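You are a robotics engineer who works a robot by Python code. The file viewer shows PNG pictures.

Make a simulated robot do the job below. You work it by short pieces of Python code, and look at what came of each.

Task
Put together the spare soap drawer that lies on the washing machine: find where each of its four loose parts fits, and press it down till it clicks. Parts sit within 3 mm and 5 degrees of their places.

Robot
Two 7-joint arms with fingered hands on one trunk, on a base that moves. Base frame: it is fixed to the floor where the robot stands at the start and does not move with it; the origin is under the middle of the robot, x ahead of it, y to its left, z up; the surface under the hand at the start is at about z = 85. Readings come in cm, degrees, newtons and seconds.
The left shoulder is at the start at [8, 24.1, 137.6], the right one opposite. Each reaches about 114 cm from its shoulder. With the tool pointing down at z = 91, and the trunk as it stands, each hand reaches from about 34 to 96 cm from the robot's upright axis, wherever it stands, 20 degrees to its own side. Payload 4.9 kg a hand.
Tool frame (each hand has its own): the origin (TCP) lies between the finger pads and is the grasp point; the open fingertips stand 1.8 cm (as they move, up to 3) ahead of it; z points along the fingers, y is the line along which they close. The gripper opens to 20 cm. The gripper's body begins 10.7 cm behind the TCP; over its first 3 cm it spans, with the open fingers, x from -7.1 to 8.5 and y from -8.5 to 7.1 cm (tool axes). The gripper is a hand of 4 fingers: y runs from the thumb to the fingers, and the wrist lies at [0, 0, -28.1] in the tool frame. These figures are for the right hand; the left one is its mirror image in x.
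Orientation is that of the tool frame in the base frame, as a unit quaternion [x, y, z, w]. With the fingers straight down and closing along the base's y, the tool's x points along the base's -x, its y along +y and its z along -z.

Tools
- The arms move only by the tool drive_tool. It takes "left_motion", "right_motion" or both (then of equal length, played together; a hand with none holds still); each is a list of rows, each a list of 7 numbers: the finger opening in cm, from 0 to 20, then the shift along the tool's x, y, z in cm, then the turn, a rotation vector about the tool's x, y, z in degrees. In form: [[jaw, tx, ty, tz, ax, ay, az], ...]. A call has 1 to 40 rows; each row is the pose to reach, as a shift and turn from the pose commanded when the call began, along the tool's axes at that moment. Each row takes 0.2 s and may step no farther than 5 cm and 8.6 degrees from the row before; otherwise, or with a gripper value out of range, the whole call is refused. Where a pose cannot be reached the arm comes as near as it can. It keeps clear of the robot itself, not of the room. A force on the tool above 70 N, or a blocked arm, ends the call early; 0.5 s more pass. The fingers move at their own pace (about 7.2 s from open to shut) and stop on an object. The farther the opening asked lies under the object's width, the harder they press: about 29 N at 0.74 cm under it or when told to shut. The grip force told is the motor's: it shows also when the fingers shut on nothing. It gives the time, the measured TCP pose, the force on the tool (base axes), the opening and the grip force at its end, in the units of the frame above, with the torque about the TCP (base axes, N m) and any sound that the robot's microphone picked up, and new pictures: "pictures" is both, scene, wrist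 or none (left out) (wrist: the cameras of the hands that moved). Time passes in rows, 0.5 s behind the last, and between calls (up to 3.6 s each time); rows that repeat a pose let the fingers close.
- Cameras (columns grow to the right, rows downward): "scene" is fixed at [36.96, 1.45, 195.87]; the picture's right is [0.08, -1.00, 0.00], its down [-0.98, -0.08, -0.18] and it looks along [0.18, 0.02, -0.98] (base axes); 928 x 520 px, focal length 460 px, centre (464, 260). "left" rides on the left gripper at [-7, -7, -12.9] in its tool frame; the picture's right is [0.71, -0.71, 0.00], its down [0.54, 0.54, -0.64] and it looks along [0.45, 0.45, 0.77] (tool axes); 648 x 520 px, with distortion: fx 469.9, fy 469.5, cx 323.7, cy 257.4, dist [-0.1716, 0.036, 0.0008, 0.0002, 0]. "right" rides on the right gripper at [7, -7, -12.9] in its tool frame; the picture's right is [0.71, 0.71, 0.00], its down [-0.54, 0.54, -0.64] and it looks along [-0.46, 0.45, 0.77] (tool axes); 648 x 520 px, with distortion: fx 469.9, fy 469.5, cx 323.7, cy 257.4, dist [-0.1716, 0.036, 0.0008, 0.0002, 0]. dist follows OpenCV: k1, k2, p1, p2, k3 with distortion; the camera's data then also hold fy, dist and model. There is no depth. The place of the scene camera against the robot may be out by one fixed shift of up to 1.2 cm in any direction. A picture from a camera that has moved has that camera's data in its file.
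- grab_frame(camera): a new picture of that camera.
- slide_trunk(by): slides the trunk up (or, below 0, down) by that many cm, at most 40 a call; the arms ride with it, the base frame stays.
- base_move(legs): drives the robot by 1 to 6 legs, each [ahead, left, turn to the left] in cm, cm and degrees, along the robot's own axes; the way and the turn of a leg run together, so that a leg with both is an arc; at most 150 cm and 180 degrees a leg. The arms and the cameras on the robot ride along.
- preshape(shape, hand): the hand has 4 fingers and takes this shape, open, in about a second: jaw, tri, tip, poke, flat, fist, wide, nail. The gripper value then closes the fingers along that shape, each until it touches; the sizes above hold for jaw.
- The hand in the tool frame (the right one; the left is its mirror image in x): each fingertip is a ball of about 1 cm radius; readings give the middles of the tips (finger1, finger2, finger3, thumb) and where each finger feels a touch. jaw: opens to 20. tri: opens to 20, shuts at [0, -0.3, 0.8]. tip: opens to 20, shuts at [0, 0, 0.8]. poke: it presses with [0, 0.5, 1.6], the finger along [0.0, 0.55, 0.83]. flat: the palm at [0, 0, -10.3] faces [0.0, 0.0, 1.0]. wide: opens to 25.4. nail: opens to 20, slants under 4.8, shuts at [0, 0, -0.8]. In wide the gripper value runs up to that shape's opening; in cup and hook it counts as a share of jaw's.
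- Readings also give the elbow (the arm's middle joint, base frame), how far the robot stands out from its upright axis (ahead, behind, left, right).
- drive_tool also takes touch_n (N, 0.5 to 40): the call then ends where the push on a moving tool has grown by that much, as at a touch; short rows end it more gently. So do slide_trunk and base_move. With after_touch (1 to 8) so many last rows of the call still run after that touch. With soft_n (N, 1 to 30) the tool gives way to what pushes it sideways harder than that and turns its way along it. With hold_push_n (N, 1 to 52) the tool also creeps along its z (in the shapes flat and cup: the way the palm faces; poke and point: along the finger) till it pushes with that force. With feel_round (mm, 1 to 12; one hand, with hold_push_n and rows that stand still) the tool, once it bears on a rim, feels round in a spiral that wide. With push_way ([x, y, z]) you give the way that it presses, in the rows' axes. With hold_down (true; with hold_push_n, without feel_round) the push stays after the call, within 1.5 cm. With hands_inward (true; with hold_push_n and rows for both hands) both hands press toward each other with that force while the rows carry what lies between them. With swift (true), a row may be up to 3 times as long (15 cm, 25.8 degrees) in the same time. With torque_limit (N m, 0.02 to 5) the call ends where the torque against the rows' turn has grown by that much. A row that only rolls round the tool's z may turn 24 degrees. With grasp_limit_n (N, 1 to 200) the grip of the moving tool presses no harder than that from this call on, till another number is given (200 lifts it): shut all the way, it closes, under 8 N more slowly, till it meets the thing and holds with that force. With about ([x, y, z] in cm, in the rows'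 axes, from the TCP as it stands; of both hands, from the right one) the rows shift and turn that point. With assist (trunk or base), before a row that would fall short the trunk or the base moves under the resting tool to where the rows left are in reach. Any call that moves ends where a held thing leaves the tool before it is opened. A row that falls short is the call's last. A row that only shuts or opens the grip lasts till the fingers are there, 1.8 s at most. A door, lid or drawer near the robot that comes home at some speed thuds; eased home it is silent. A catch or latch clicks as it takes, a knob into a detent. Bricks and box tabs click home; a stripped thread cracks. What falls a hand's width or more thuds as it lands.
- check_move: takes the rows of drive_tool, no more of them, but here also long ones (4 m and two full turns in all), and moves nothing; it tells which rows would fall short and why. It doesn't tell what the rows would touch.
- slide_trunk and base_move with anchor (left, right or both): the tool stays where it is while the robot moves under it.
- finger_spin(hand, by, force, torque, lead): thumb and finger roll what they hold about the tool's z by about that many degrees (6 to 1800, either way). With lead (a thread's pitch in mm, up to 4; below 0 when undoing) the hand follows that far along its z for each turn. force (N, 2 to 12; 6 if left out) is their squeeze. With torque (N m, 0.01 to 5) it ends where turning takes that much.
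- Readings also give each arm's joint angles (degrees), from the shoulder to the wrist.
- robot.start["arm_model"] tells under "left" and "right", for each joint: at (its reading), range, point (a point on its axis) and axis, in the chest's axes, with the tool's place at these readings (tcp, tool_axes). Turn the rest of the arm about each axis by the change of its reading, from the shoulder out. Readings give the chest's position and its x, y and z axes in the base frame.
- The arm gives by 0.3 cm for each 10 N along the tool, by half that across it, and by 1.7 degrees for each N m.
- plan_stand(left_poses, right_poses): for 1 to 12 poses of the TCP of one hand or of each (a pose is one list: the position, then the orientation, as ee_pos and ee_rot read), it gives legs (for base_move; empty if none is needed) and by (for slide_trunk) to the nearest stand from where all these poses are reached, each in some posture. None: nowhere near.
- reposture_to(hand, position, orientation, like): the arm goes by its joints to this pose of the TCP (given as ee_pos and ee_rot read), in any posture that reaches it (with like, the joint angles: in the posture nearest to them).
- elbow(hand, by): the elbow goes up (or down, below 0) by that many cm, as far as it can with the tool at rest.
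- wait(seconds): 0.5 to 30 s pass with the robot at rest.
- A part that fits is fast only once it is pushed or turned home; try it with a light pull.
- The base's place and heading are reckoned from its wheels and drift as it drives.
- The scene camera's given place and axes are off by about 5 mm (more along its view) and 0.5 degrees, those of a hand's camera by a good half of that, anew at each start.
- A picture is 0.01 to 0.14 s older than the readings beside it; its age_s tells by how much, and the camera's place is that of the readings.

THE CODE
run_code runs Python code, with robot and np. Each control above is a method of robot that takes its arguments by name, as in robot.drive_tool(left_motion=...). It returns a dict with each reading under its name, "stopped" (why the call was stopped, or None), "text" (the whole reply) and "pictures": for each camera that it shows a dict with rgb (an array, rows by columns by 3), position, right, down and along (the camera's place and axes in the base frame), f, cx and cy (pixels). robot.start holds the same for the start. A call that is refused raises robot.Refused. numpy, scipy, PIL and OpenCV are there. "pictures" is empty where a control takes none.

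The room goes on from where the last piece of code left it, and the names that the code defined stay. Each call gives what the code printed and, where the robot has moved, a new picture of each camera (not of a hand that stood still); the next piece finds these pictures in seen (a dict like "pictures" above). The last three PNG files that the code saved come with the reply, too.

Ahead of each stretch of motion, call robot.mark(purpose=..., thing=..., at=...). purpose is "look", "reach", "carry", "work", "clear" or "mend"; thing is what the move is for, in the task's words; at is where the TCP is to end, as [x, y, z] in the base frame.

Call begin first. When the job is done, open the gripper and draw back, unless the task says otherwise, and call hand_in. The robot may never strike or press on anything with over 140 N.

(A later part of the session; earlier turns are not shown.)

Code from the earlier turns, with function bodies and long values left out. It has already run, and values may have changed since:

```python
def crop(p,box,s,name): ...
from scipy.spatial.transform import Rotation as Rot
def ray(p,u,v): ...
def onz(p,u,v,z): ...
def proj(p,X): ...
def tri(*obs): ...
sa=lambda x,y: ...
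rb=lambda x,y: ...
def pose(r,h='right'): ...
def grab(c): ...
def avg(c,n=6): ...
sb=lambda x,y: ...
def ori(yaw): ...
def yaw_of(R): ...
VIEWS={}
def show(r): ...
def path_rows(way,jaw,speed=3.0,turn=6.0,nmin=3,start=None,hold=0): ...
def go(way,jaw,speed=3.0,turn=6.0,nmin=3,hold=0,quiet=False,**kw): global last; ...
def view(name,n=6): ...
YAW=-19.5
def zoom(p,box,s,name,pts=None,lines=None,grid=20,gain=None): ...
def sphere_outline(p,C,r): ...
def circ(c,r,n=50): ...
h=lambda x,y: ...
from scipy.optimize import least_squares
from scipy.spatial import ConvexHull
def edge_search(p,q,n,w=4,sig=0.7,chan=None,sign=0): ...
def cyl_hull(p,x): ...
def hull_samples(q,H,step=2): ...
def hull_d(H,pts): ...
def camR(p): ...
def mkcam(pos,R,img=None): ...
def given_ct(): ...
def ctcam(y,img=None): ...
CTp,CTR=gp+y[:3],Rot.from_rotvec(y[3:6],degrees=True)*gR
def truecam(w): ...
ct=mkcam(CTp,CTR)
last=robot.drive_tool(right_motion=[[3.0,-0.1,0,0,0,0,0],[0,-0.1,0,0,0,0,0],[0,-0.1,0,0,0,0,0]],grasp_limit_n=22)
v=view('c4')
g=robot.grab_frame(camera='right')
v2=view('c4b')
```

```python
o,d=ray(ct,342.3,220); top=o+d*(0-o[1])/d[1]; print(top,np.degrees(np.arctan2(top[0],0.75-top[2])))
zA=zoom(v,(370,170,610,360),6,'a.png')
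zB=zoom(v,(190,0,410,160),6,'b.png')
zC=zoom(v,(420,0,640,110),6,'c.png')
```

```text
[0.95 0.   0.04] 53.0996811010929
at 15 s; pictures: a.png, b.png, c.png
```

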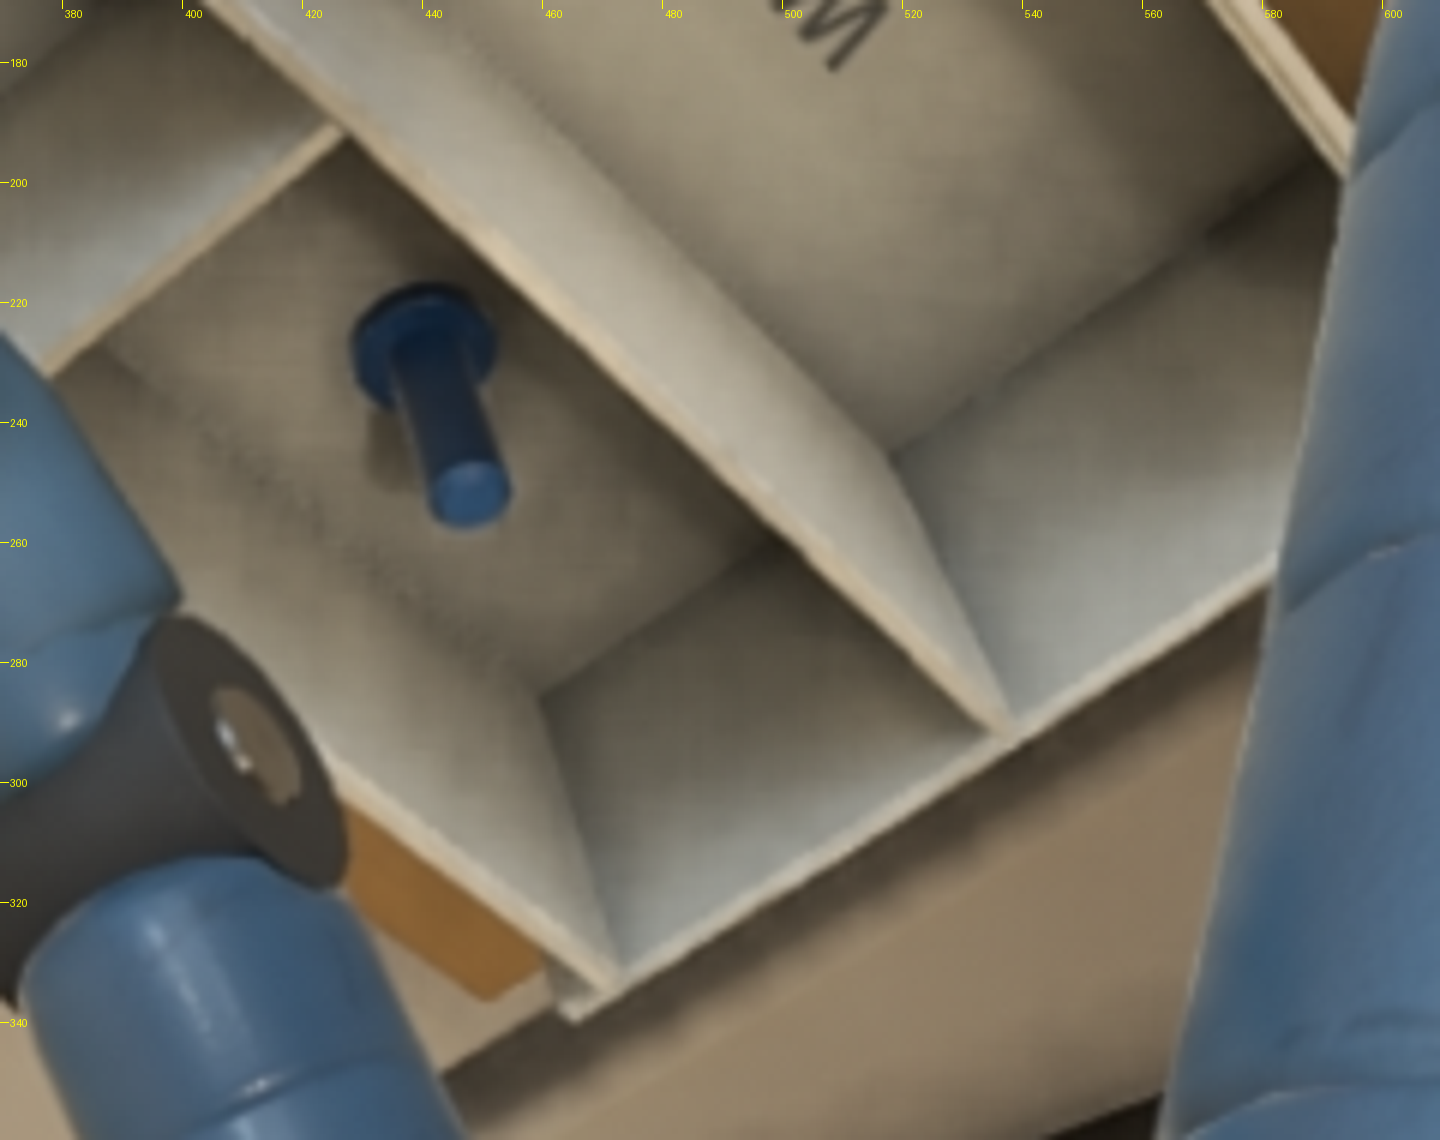

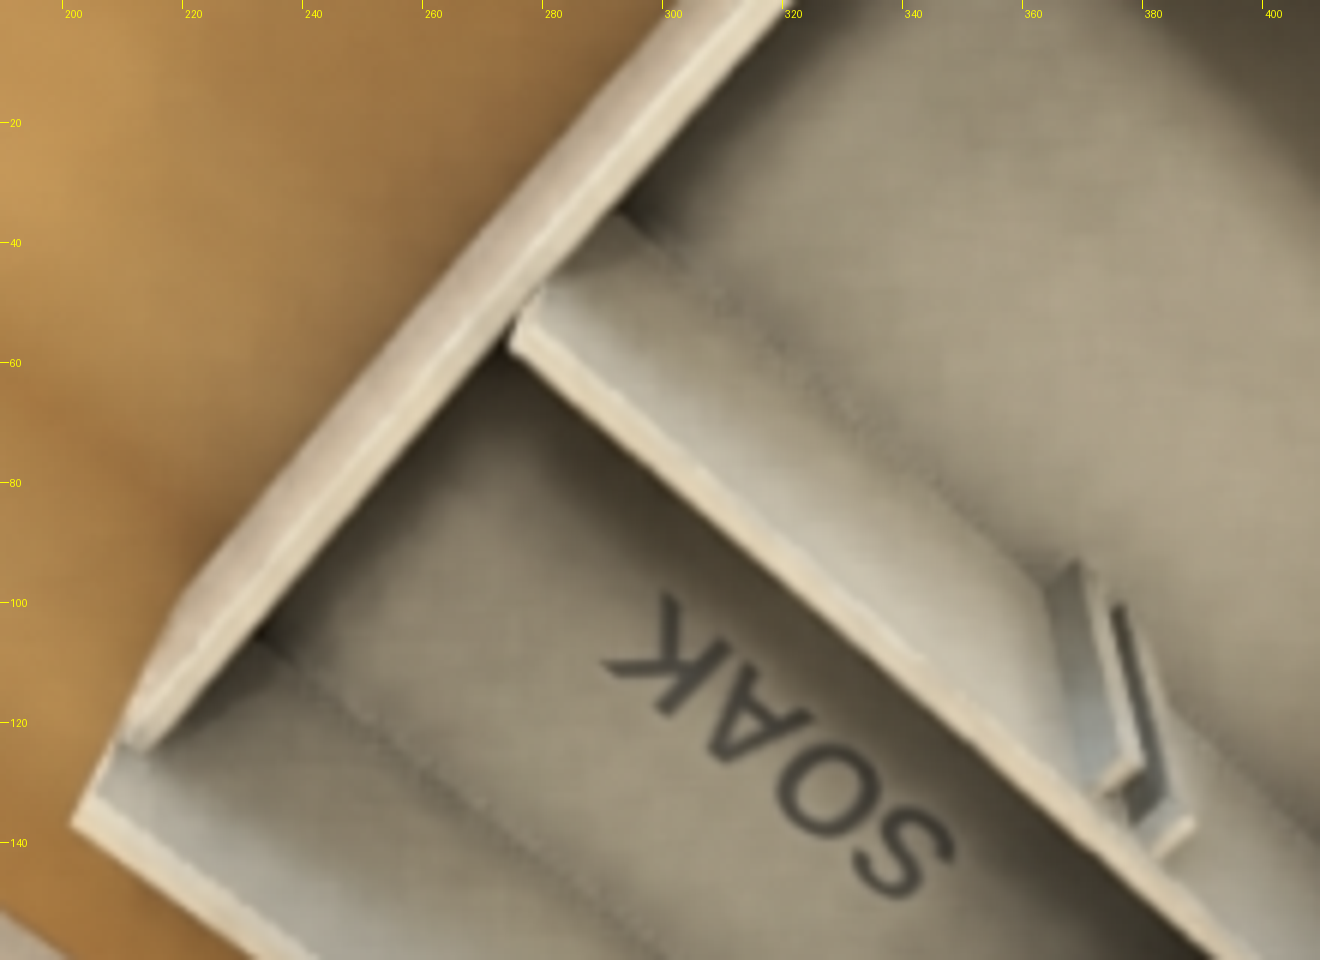

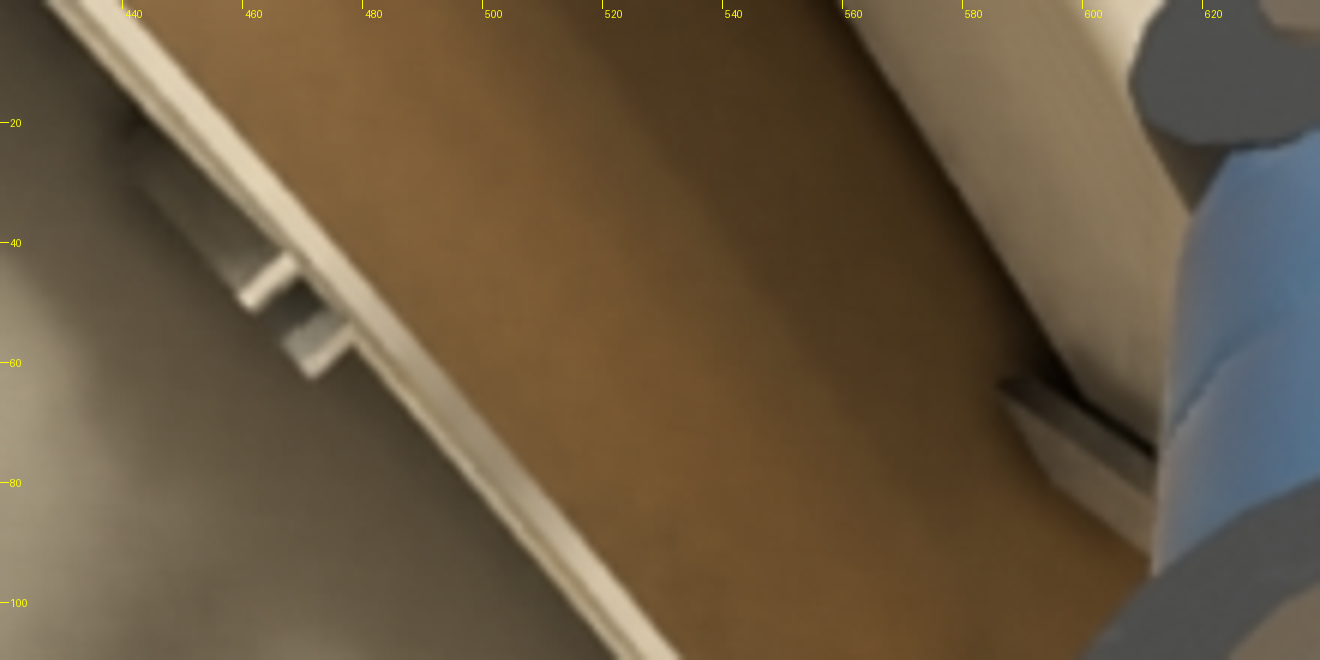

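```python
class NS(dict):
    __getattr__=dict.__getitem__
M=NS(X=65.7,Y=15.3,yaw=-19.5,zt=91.5,W=6.5,L=23.5,am=0.5,bc=-12.1,t=0.25,zf=87.0,zb=86.7,ap=3.4,bp=-6.2,zp=90.4,fl=7.1,bs=-16.5,zr=91.0,rw=0.45,sg=0.33)
PRI={'t':(0.25,0.03)}
def Dw(m,a,b,z):
    c,s=np.cos(np.radians(m.yaw)),np.sin(np.radians(m.yaw)); return np.array([m.X+c*a-s*b,m.Y+s*a+c*b,z])
def toD(X,m=None):
    m=m or M; c,s=np.cos(np.radians(m.yaw)),np.sin(np.radians(m.yaw)); d=np.array(X)-[m.X,m.Y,0]; return np.array([c*d[0]+s*d[1],-s*d[0]+c*d[1],d[2]])
DP={}
def hand0(w):
    _,p,R=truecam(w); p2,R2=w['tcp']; return (p+p2)/2,Rot.concatenate([R,R2]).mean()
def hand(n,d=None):
    w=VIEWS[n]
    if 'h0' not in w: w['h0']=hand0(w)
    p,R=w['h0']; d=DP.get(n,np.zeros(6)) if d is None else d
    return p+d[:3],Rot.from_rotvec(d[3:],degrees=True)*R
HE=np.zeros(6)
def ctool(he=None,img=None):
    he=HE if he is None else he; return mkcam(CTp+he[:3],Rot.from_rotvec(he[3:],degrees=True)*CTR,img)
def cam(n,d=None,he=None):
    he=HE if he is None else he
    p,R=hand(n,d); return mkcam(p+R.apply(CTp+he[:3]),R*Rot.from_rotvec(he[3:],degrees=True)*CTR,VIEWS[n])
PT=dict(
 mc=lambda m:Dw(m,m.am+m.t/2,m.bc+m.t/2,m.zt), me=lambda m:Dw(m,m.am,-m.t/2,m.zt), fe=lambda m:Dw(m,m.W-m.t/2,-m.t/2,m.zt),
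 flf=lambda m:Dw(m,m.fl,0,m.zt), fln=lambda m:Dw(m,-m.fl,0,m.zt), ffe=lambda m:Dw(m,m.W-m.t,-m.t,m.zf), fme=lambda m:Dw(m,m.am-m.t/2,-m.t,m.zf),
 post=lambda m:Dw(m,m.ap,m.bp,m.zp), collar=lambda m:Dw(m,m.ap,m.bp,m.zf+0.2),
 fbt=lambda m:Dw(m,m.W,-m.L,m.zt), nbt=lambda m:Dw(m,-m.W,-m.L,m.zt), fbb=lambda m:Dw(m,m.W,-m.L,m.zb), nbb=lambda m:Dw(m,-m.W,-m.L,m.zb),
 mbt=lambda m:Dw(m,m.am+m.t/2,-m.L+m.t,m.zt), fc=lambda m:Dw(m,m.W-m.t,m.bc+m.t/2,m.zt),
 r1m=lambda m:Dw(m,m.am-m.t/2-m.rw,m.bs-m.sg,m.zr), r2m=lambda m:Dw(m,m.am-m.t/2-m.rw,m.bs+m.sg,m.zr),
 r1n=lambda m:Dw(m,-m.W+m.t+m.rw,m.bs-m.sg,m.zr), r2n=lambda m:Dw(m,-m.W+m.t+m.rw,m.bs+m.sg,m.zr),
 r1mb=lambda m:Dw(m,m.am-m.t/2-m.rw,m.bs-m.sg-.1,m.zf))
z1=lambda X,Y:(400+(X+.5)/4-.5,110+(Y+.5)/4-.5)
z0=lambda X,Y:rb(X,Y)[1:]
OBS=[]; EDG=[]
def addp(n,z,sig=0.7,**k):
    for a,b in k.items(): OBS.append((n,a,np.array(z(*b)),sig))
addp('c4',zA,mc=(349,137),me=(1003,737),fe=(613,987),flf=(574,1025),ffe=(539,697),fme=(890,456),post=(470,494),collar=(424,352))
addp('c4',zB,fbt=(69,822),mbt=(507,348),fbb=(182,600),r1m=(1137,765),r2m=(1190,820),r1mb=(1077,558))
addp('c4',zC,r1n=(243,303),r2n=(309,374))
addp('cap1',z1,nbt=(692,488),nbb=(567,303),mbt=(312,738),mc=(607,1020),fc=(378,1140),post=(583,1108),ffe=(553,1146),r1m=(528,886),r2m=(545,902),r1mb=(443,700))
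addp('start',z0,nbt=(507,763),nbb=(462,686),fbb=(117,805),mc=(358,1051),me=(397,1198),post=(303,1112))
def bundle(fit_he=False,verbose=True):
    global HE
    names=sorted({o[0] for o in OBS}|{o[0] for o in EDG}); keys=list(M)
    x0=np.r_[[M[k] for k in keys],np.concatenate([DP.get(n,np.zeros(6)) for n in names]),HE]
    def unp(x): return NS(zip(keys,x)),{n:x[len(keys)+6*i:len(keys)+6*i+6] for i,n in enumerate(names)},x[-6:]
    def res(x):
        m,dp,he=unp(x); cs={n:cam(n,dp[n],he) for n in names}; out=[]
        for n,a,px,s in OBS: out.append((proj(cs[n],PT[a](m))[0]-px)/s)
        for n,fn,xy,s in EDG:
            c=cs[n];A,B=fn(m);N=np.cross(A-c['position'],B-c['position']);l=np.array([N@c['right'],N@c['down'],N@c['along']]);l/=np.hypot(l[0],l[1])
            out.append((xy@l[:2]+l[2])*470/s)
        for n in names: out.append(dp[n]/[.08,.08,.08,.15,.15,.15])
        out.append(he/([.08,.08,.08,.25,.25,.25] if fit_he else 1e-3))
        out.append([(m[k]-a)/b for k,(a,b) in PRI.items()])
        out.append((x[:len(keys)]-x0[:len(keys)])/10)
        return np.concatenate(out)
    f=least_squares(res,x0,loss='soft_l1',f_scale=1.5); m,dp,HE=unp(f.x); M.update(m); DP.update(dp)
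    if verbose:
        sd=np.sqrt(np.diag(np.linalg.inv(f.jac.T@f.jac)))
        print(' '.join(f'{k}={M[k]:.2f}({s:.2f})' for k,s in zip(keys,sd))); print({n:dp[n] for n in names},'HE',HE)
        print([(n,a,np.round(proj(cam(n),PT[a](M))[0]-px,1).tolist()) for n,a,px,s in OBS if np.linalg.norm(proj(cam(n),PT[a](M))[0]-px)>1.2])
bundle()
```

```text
X=65.21(0.13) Y=15.50(0.20) yaw=-19.41(0.13) zt=92.33(0.14) W=6.49(0.04) L=23.88(0.16) am=0.58(0.03) bc=-12.41(0.11) t=0.28(0.03) zf=87.31(0.17) zb=87.09(0.16) ap=3.44(0.05) bp=-6.28(0.09) zp=90.31(0.18) fl=7.15(0.08) bs=-16.86(0.12) zr=92.22(0.15) rw=0.52(0.04) sg=0.40(0.02)
{'c4': array([ 0.01, -0.01, -0.02, -0.03, -0.04,  0.  ]), 'cap1': array([ 0.  , -0.02, -0.04, -0.03, -0.01,  0.06]), 'start': array([-0.01,  0.03,  0.07,  0.14,  0.04, -0.05])} HE [-0.  0.  0. -0. -0. -0.]
[('c4', 'r1m', [-1.2, -0.1]), ('start', 'nbt', [5.7, 5.7])]
at 15 s; pictures: none, as the robot has not moved
```

```python
OBS=[o for o in OBS if (o[0],o[1])!=('start','nbt')]
PRI['zb']=(86.83,0.12)
bundle()
robot.mark(purpose='mend',thing='blue cap of the soap drawer',at=list(pose(last)[0]))
last=robot.wait(seconds=1.0); show(last)
v2=view('c4b'); zoom(v2,(260,140,400,280),6,'b.png',lines=[sphere_outline(ct,np.array(t),1.0) for t in v2['tips']])
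```

```text
X=65.26(0.12) Y=15.59(0.18) yaw=-19.44(0.13) zt=92.27(0.10) W=6.50(0.03) L=23.92(0.14) am=0.59(0.03) bc=-12.44(0.10) t=0.27(0.03) zf=87.23(0.14) zb=86.94(0.11) ap=3.46(0.05) bp=-6.27(0.08) zp=90.23(0.14) fl=7.16(0.08) bs=-16.90(0.11) zr=92.15(0.12) rw=0.53(0.04) sg=0.40(0.02)
{'c4': array([ 0.02,  0.03, -0.04, -0.01, -0.02, -0.03]), 'cap1': array([-0.02, -0.02, -0.04, -0.06,  0.  ,  0.05]), 'start': array([ 0.  , -0.01,  0.03,  0.1 , -0.04, -0.01])} HE [ 0. -0.  0. -0. -0. -0.]
[('c4', 'fme', [-1.2, 0.3]), ('c4', 'r1m', [-1.2, -0.1]), ('start', 'me', [-0.0, 1.3])]
t 15.8 stop None 
pos [ 60.29  -3.54 102.3 ] yaw -22.01 zax [-0.0004, -0.002, -1.0] F [0.5, 0.7, -0.3] T [0.03, -0.03, 0.03] w 1.49 gf 9.8
tips [[12.78, 0.05, 0.08], [-0.02, 1.53, 0.77], [-12.78, -0.03, 0.11], [0.0, -1.53, 0.75]] q [31.3, 75.9, -88.2, 110.5, 77.1, -96.5, 10.4] elb [47.43, -43.01, 126.94]
  | right_mean force: [0.12, -0.02, -0.1]
  | right_touch: [-, [0.0, 0.78, 0.75], -, [-0.08, -0.87, 0.75]]
at 16 s; pictures: scene, b.png
```

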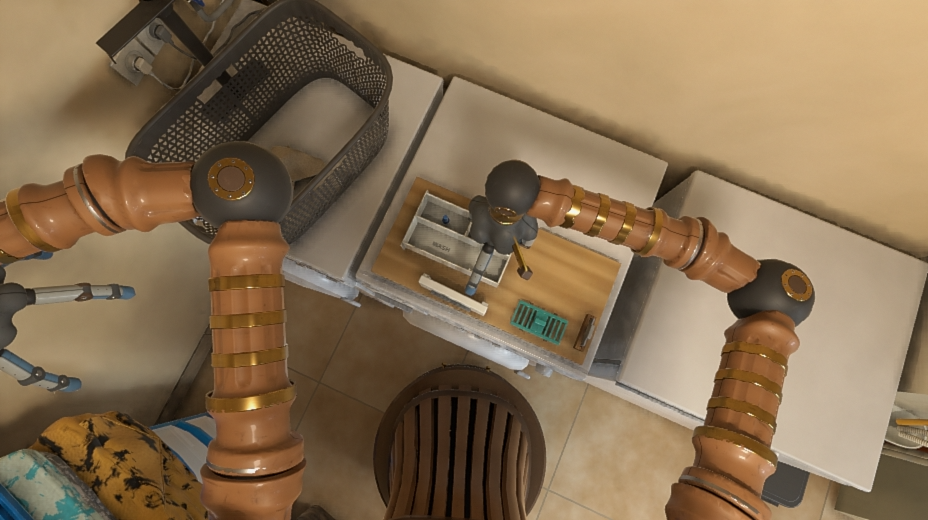

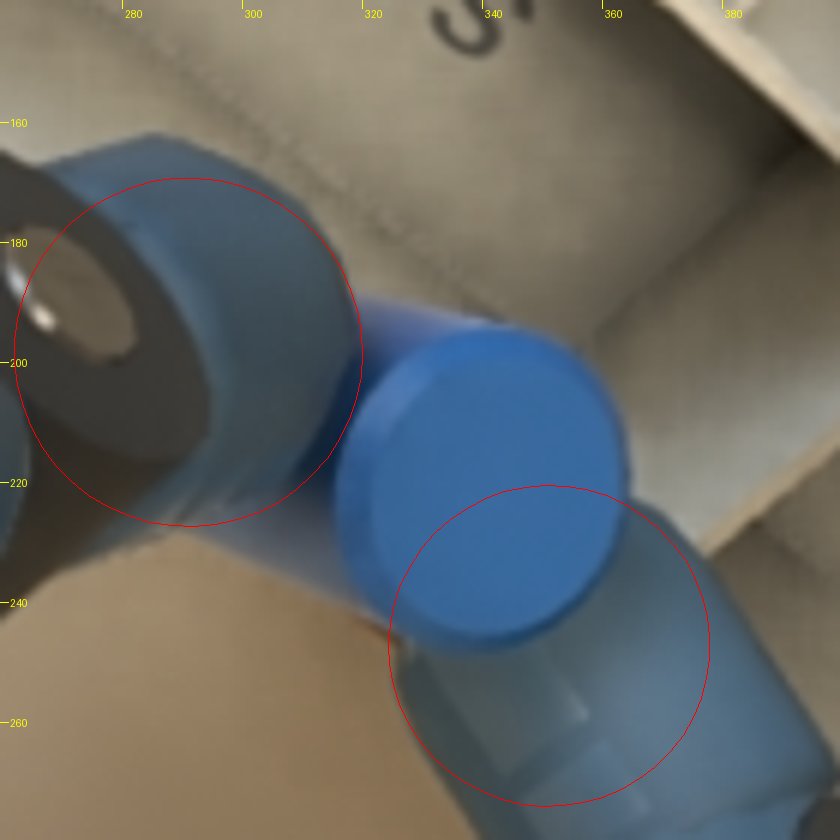

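```python
c=cam('c4'); print('front back face',toD(onz(c,557,0,86.9)),toD(onz(c,600,66,86.9)),'rail',toD(onz(c,586,64,86.9)))
YAW=M.yaw
tg=Dw(M,3.2,-3.8,96.3)
robot.mark(purpose='carry',thing='blue cap of the soap drawer',at=list(tg))
go([(Dw(M,2.8,-7.5,99.5),ori(YAW-0.5)),(tg,ori(YAW))],0,speed=2.2,grasp_limit_n=3.5)
v=view('c5'); zoom(v,(0,0,648,520),2,'a.png',grid=50,pts=[proj(cam('c5'),f(M))[0] for f in PT.values()])
```

```text
front back face [-11.72 -13.54  86.9 ] [-11.61  -8.18  86.9 ] rail [-10.97  -8.95  86.9 ]
t 18.9 stop None 
pos [66.98 10.96 96.17] yaw -19.34 zax [-0.0003, -0.002, -1.0] F [-0.1, -0.2, -0.5] T [-0.01, 0.0, -0.01] w 1.41 gf 2.9
tips [[13.21, -0.01, -0.29], [0.05, 1.66, 0.81], [-13.24, -0.03, -0.24], [0.0, -1.64, 0.8]] q [10.5, 74.4, -88.5, 84.7, 74.0, -89.9, 3.4] elb [51.32, -27.84, 125.64]
  | right_touch: [-, [0.01, 0.91, 0.78], -, [-0.01, -0.96, 0.77]]
  | right joints allow a turn about the tool's z of: [180.0, -170.0]
at 19 s; pictures: scene, right, a.png
```

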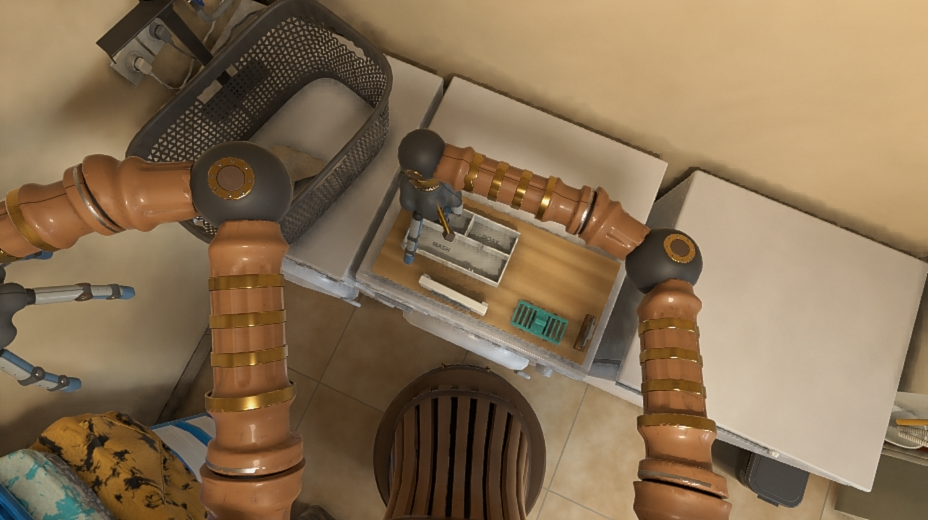

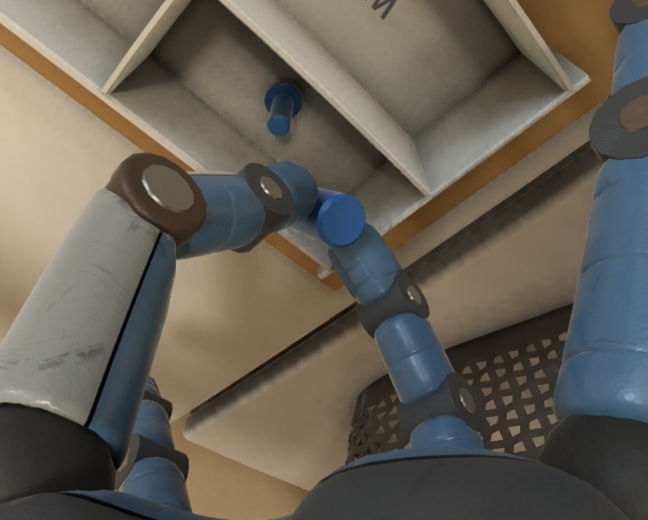

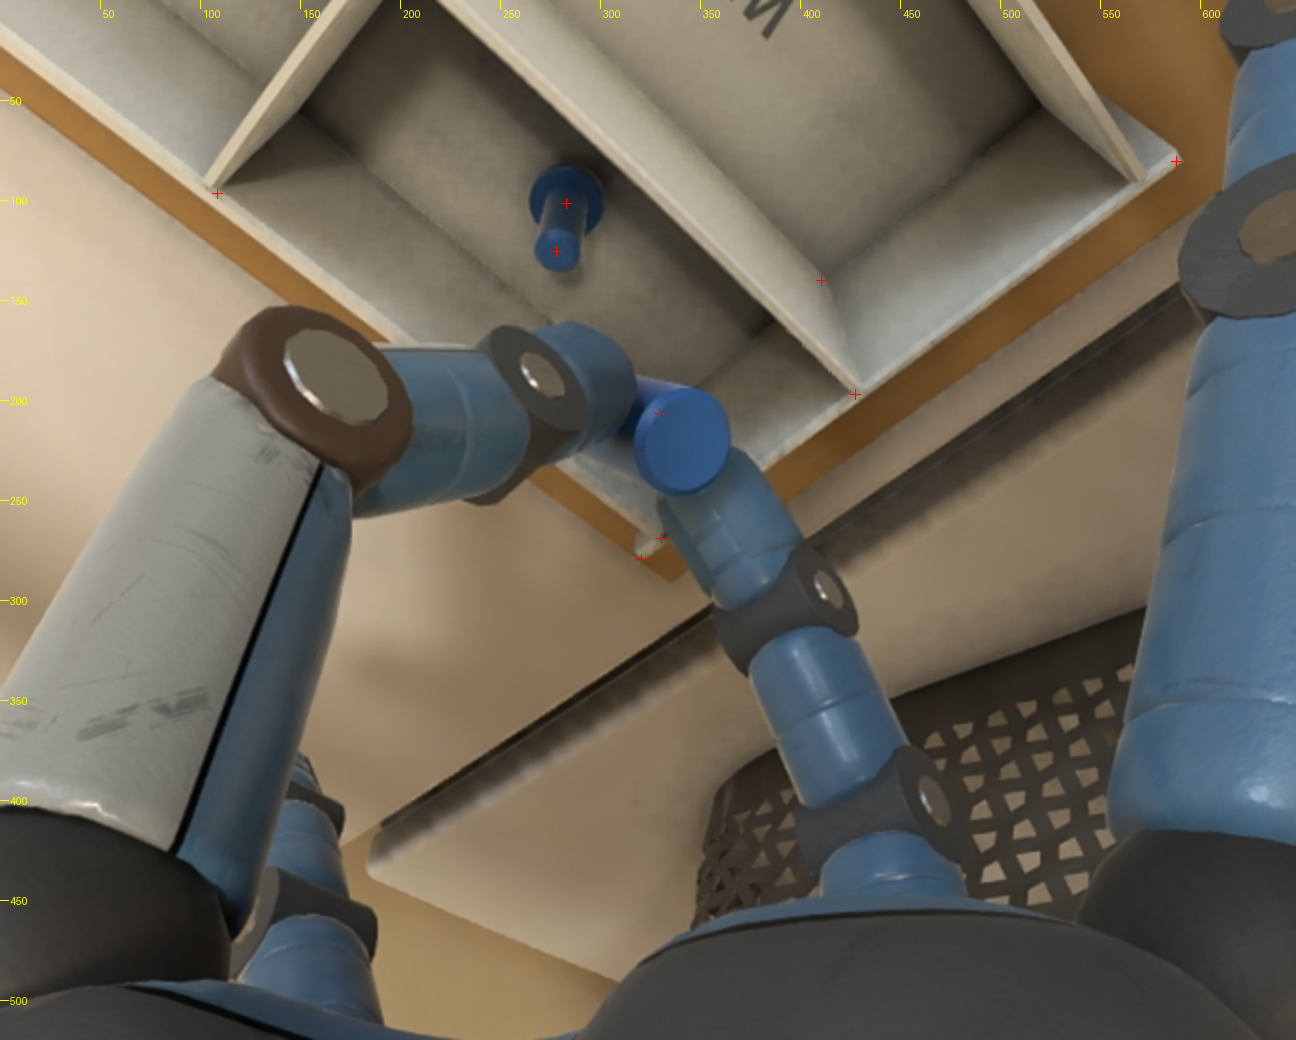

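```python
zA=zoom(v,(380,20,610,220),6,'a.png')
zB=zoom(v,(80,30,320,150),6,'b.png')
def rod(top,ax,L,r,n=60):
    a=np.cross(ax,[0.01,1,0]);a/=np.linalg.norm(a);b=np.cross(ax,a);t=np.linspace(0,2*np.pi,n)[:,None]
    ring=r*(np.cos(t)*a+np.sin(t)*b); return top+ring,top+ring+L*ax
th=np.radians(53); ax=np.array([-np.sin(th),0,np.cos(th)])
o,d=ray(ct,343,219.5); top=o+d*(0-o[1])/d[1]
zC=zoom(v,(260,150,400,290),6,'c.png',lines=[proj(ct,q) for q in rod(top+0.12*ax,ax,3.5,0.93)])
```

```text
at 19 s; pictures: a.png, b.png, c.png
```

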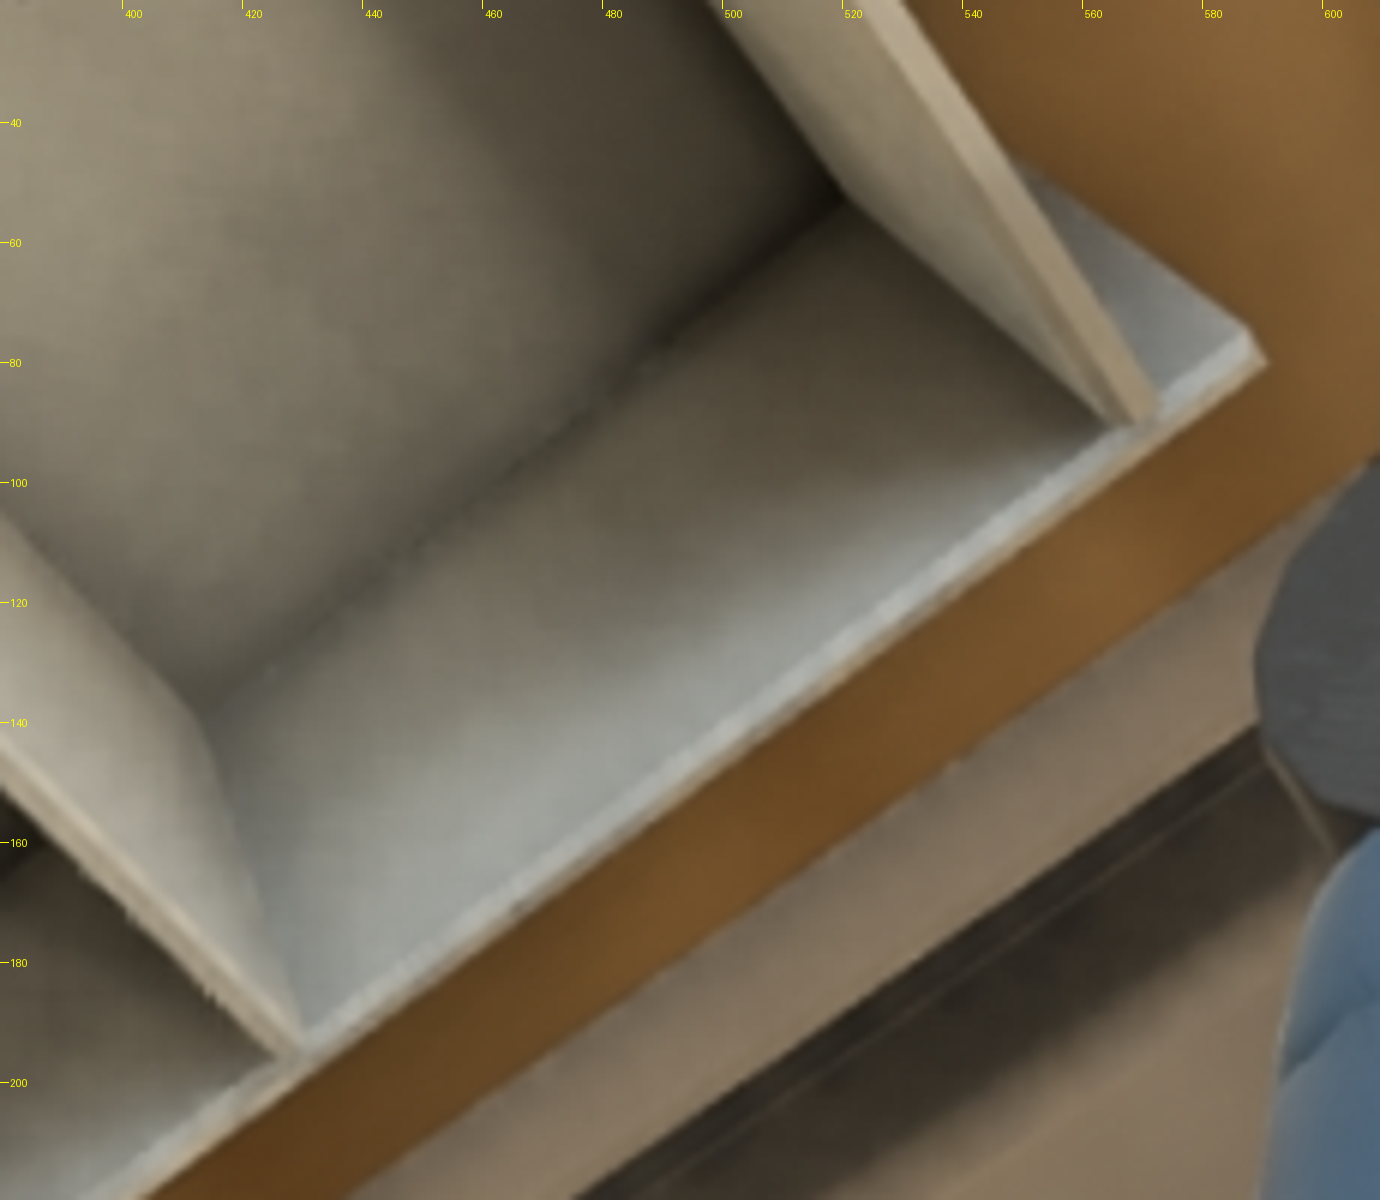

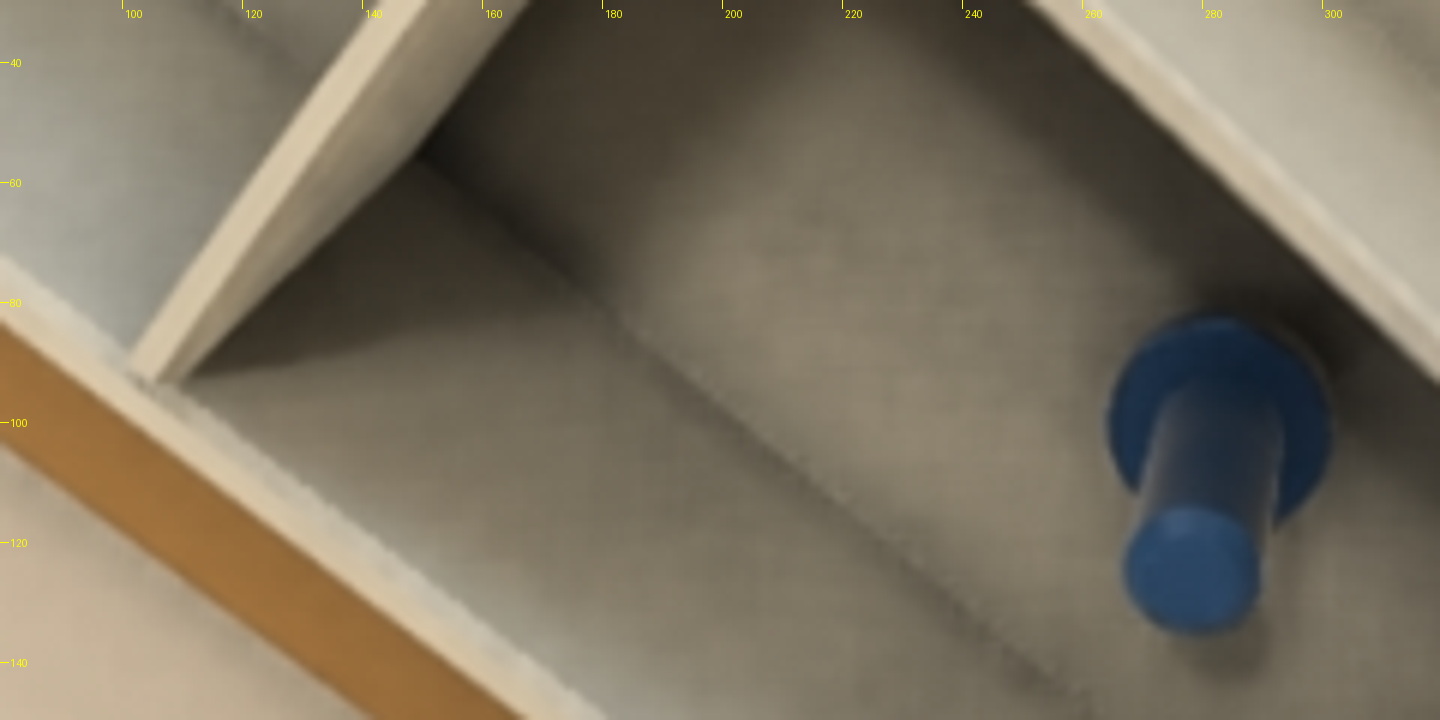

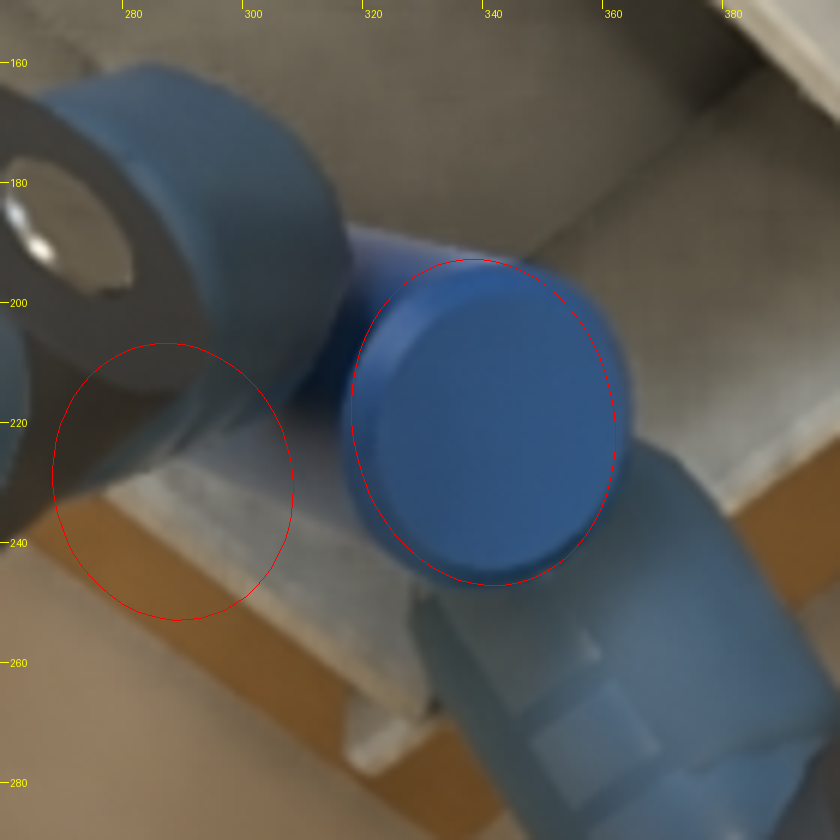

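```python
def fitcap(c,side,ring,x0,bot=()):
    def geo(x):
        ax=np.array([-np.tan(np.radians(x[3])),np.tan(np.radians(x[4])),1]); ax/=np.linalg.norm(ax); return x[:3],ax
    def res(x):
        top,ax=geo(x); A,B=rod(top+0.1*ax,ax,3.55,0.93); qa,qb=proj(c,A),proj(c,B)
        H=ConvexHull(np.r_[qa,qb])
        return np.r_[hull_d(H,np.array(list(side)+list(bot))),hull_d(ConvexHull(qa),np.array(ring))/1.5,(x[1]+0.03)/.06,x[4]/4]
    f=least_squares(res,x0); return f.x,geo(f.x),f.fun
side=[zC(*q) for q in [(348,222),(430,240),(512,258),(190,468),(285,510),(370,550)]]
ring=[zC(*q) for q in [(515,262),(600,305),(633,410),(605,505),(550,568),(490,590),(420,578),(365,520),(342,420),(365,335),(430,275)]]
x,(top,ax),fun=fitcap(ct,side,ring,[0.9,0,0,35,0]); print(x,fun)
piv=np.array([0,0,0.79]); s=(piv-top)@ax; print('along',s,'offset',top+s*ax-piv)
A,B=rod(top,ax,3.65,0.93); print('lead',B[np.argmin(B[:,0])],'low',B[np.argmax(B[:,2])])
zoom(v,(260,150,400,290),6,'c.png',lines=[proj(ct,q) for q in rod(top+0.1*ax,ax,3.55,0.93)])
M['ze']=92.4; M['te']=0.27
PT.update(flf=lambda m:Dw(m,m.fl,0,m.ze), fln=lambda m:Dw(m,-m.fl,0,m.ze),flni=lambda m:Dw(m,-m.fl,-m.te,m.zt),
 fne=lambda m:Dw(m,-m.W+m.t,-m.te,m.zf), nei=lambda m:Dw(m,-m.W+m.t,-m.te,m.zt), neo=lambda m:Dw(m,-m.W,-m.te,m.zt),
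 ffc=lambda m:Dw(m,m.W-m.t,m.bc+m.t/2,m.zf), fc2=lambda m:Dw(m,m.W-m.t,m.bc-m.t/2,m.zt),
 ffe=lambda m:Dw(m,m.W-m.t,-m.te,m.zf), fme=lambda m:Dw(m,m.am-m.t/2,-m.te,m.zf))
addp('c5',zA,fln=(1271,365),flni=(1245,326),fne=(848,200),nei=(1122,424),neo=(1156,393),fme=(198,712),me=(292,1058))
addp('c5',zB,fc=(162,382),fc2=(126,356),ffc=(419,154),post=(1192,572),collar=(1218,425))
bundle()
```

```text
[ 1.   -0.04 -0.1  34.99 -1.12] [ 0.15  0.13  0.12  0.2  -0.17 -0.09 -0.21  0.17 -0.22 -0.34  0.32  0.52
  0.42 -0.31 -0.22  0.36  0.21 -0.19 -0.28]
along 1.3033590608318173 offset [ 0.26 -0.06  0.18]
lead [-1.85 -0.09  2.36] low [-0.33 -0.06  3.42]
X=65.22(0.07) Y=15.53(0.10) yaw=-19.44(0.10) zt=92.33(0.08) W=6.49(0.03) L=23.89(0.09) am=0.57(0.02) bc=-12.44(0.06) t=0.30(0.02) zf=87.26(0.10) zb=87.00(0.09) ap=3.47(0.03) bp=-6.24(0.05) zp=90.27(0.10) fl=7.15(0.04) bs=-16.86(0.08) zr=92.19(0.10) rw=0.50(0.02) sg=0.40(0.02) ze=92.45(0.10) te=0.23(0.04)
{'c4': array([-0.02,  0.01, -0.01,  0.  , -0.04, -0.02]), 'c5': array([ 0.05,  0.  , -0.04, -0.09,  0.01,  0.02]), 'cap1': array([-0.02, -0.01, -0.04, -0.05,  0.  ,  0.07]), 'start': array([-0.01, -0.  ,  0.03,  0.12, -0.03,  0.01])} HE [ 0.  0.  0.  0. -0. -0.]
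[('start', 'mc', [1.2, -0.2]), ('c5', 'fne', [0.1, -1.2]), ('c5', 'ffc', [-1.1, -0.5])]
at 19 s; pictures: c.png
```

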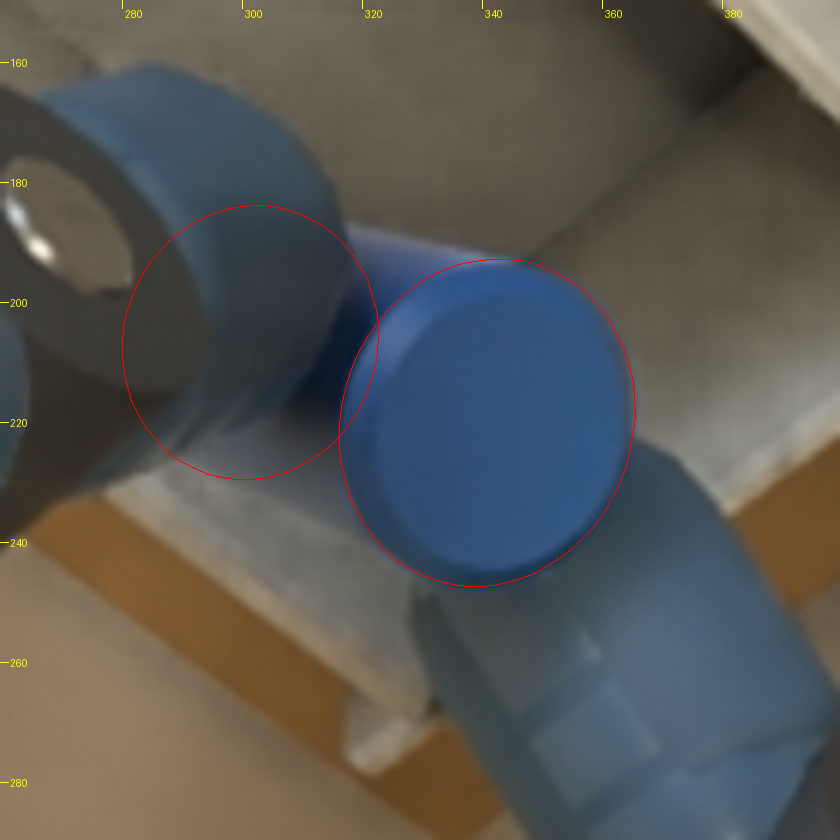

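```python
CY=-28.5; RC=ori(CY)
post=PT['post'](M); print(post)
def captcp(dx,lipdepth):  # dx: pivot's tool-x offset from post axis
    return post+RC.apply([dx,0.06,0])+[0,0,2.47+0.79-lipdepth]
robot.mark(purpose='carry',thing='blue cap of the soap drawer',at=list(captcp(-0.3,1.0)))
def cur():
    n=list(VIEWS)[-1]; w=VIEWS[n]
    return hand(n) if np.allclose(w['tcp'][0],pose(last)[0],atol=.04) else pose(last)
def go(way,jaw,speed=3.0,turn=6.0,nmin=3,hold=0,quiet=False,**kw):
    global last
    rows=path_rows(way,jaw,speed,turn,nmin,hold=hold,start=cur())
    last=robot.drive_tool(right_motion=rows,**kw)
    if not quiet: show(last)
    return last
go([(captcp(1.5,-0.45),RC)],0,speed=1.0,turn=2.5)
print(captcp(1.5,-0.45))
v=view('c6'); zoom(v,(0,0,648,520),2,'a.png',grid=50,pts=[proj(cam('c6'),f(M))[0] for f in PT.values()])
zC=zoom(v,(250,130,400,280),6,'c.png',lines=[proj(ct,q) for q in rod(top+0.1*ax,ax,3.55,0.93)]+[proj(cam('c6'),circ(post,.48))])
```

```text
[66.41  8.49 90.27]
t 20.3 stop None 
pos [64.95  9.14 93.87] yaw -28.49 zax [0.0005, 0.0019, -1.0] F [-0.2, -0.7, -0.2] T [-0.02, 0.0, -0.01] w 1.41 gf 2.8
tips [[13.21, -0.01, -0.29], [0.05, 1.66, 0.81], [-13.24, -0.03, -0.24], [0.0, -1.64, 0.8]] q [13.6, 71.6, -89.4, 89.2, 71.4, -90.0, 13.9] elb [49.86, -30.23, 123.46]
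  | right_touch: [-, [0.01, 0.89, 0.78], -, [0.0, -0.95, 0.71]]
  | right joints allow a turn about the tool's z of: [170.0, -180.0]
[65.12  9.26 93.98]
at 20 s; pictures: scene, right, a.png, c.png
```

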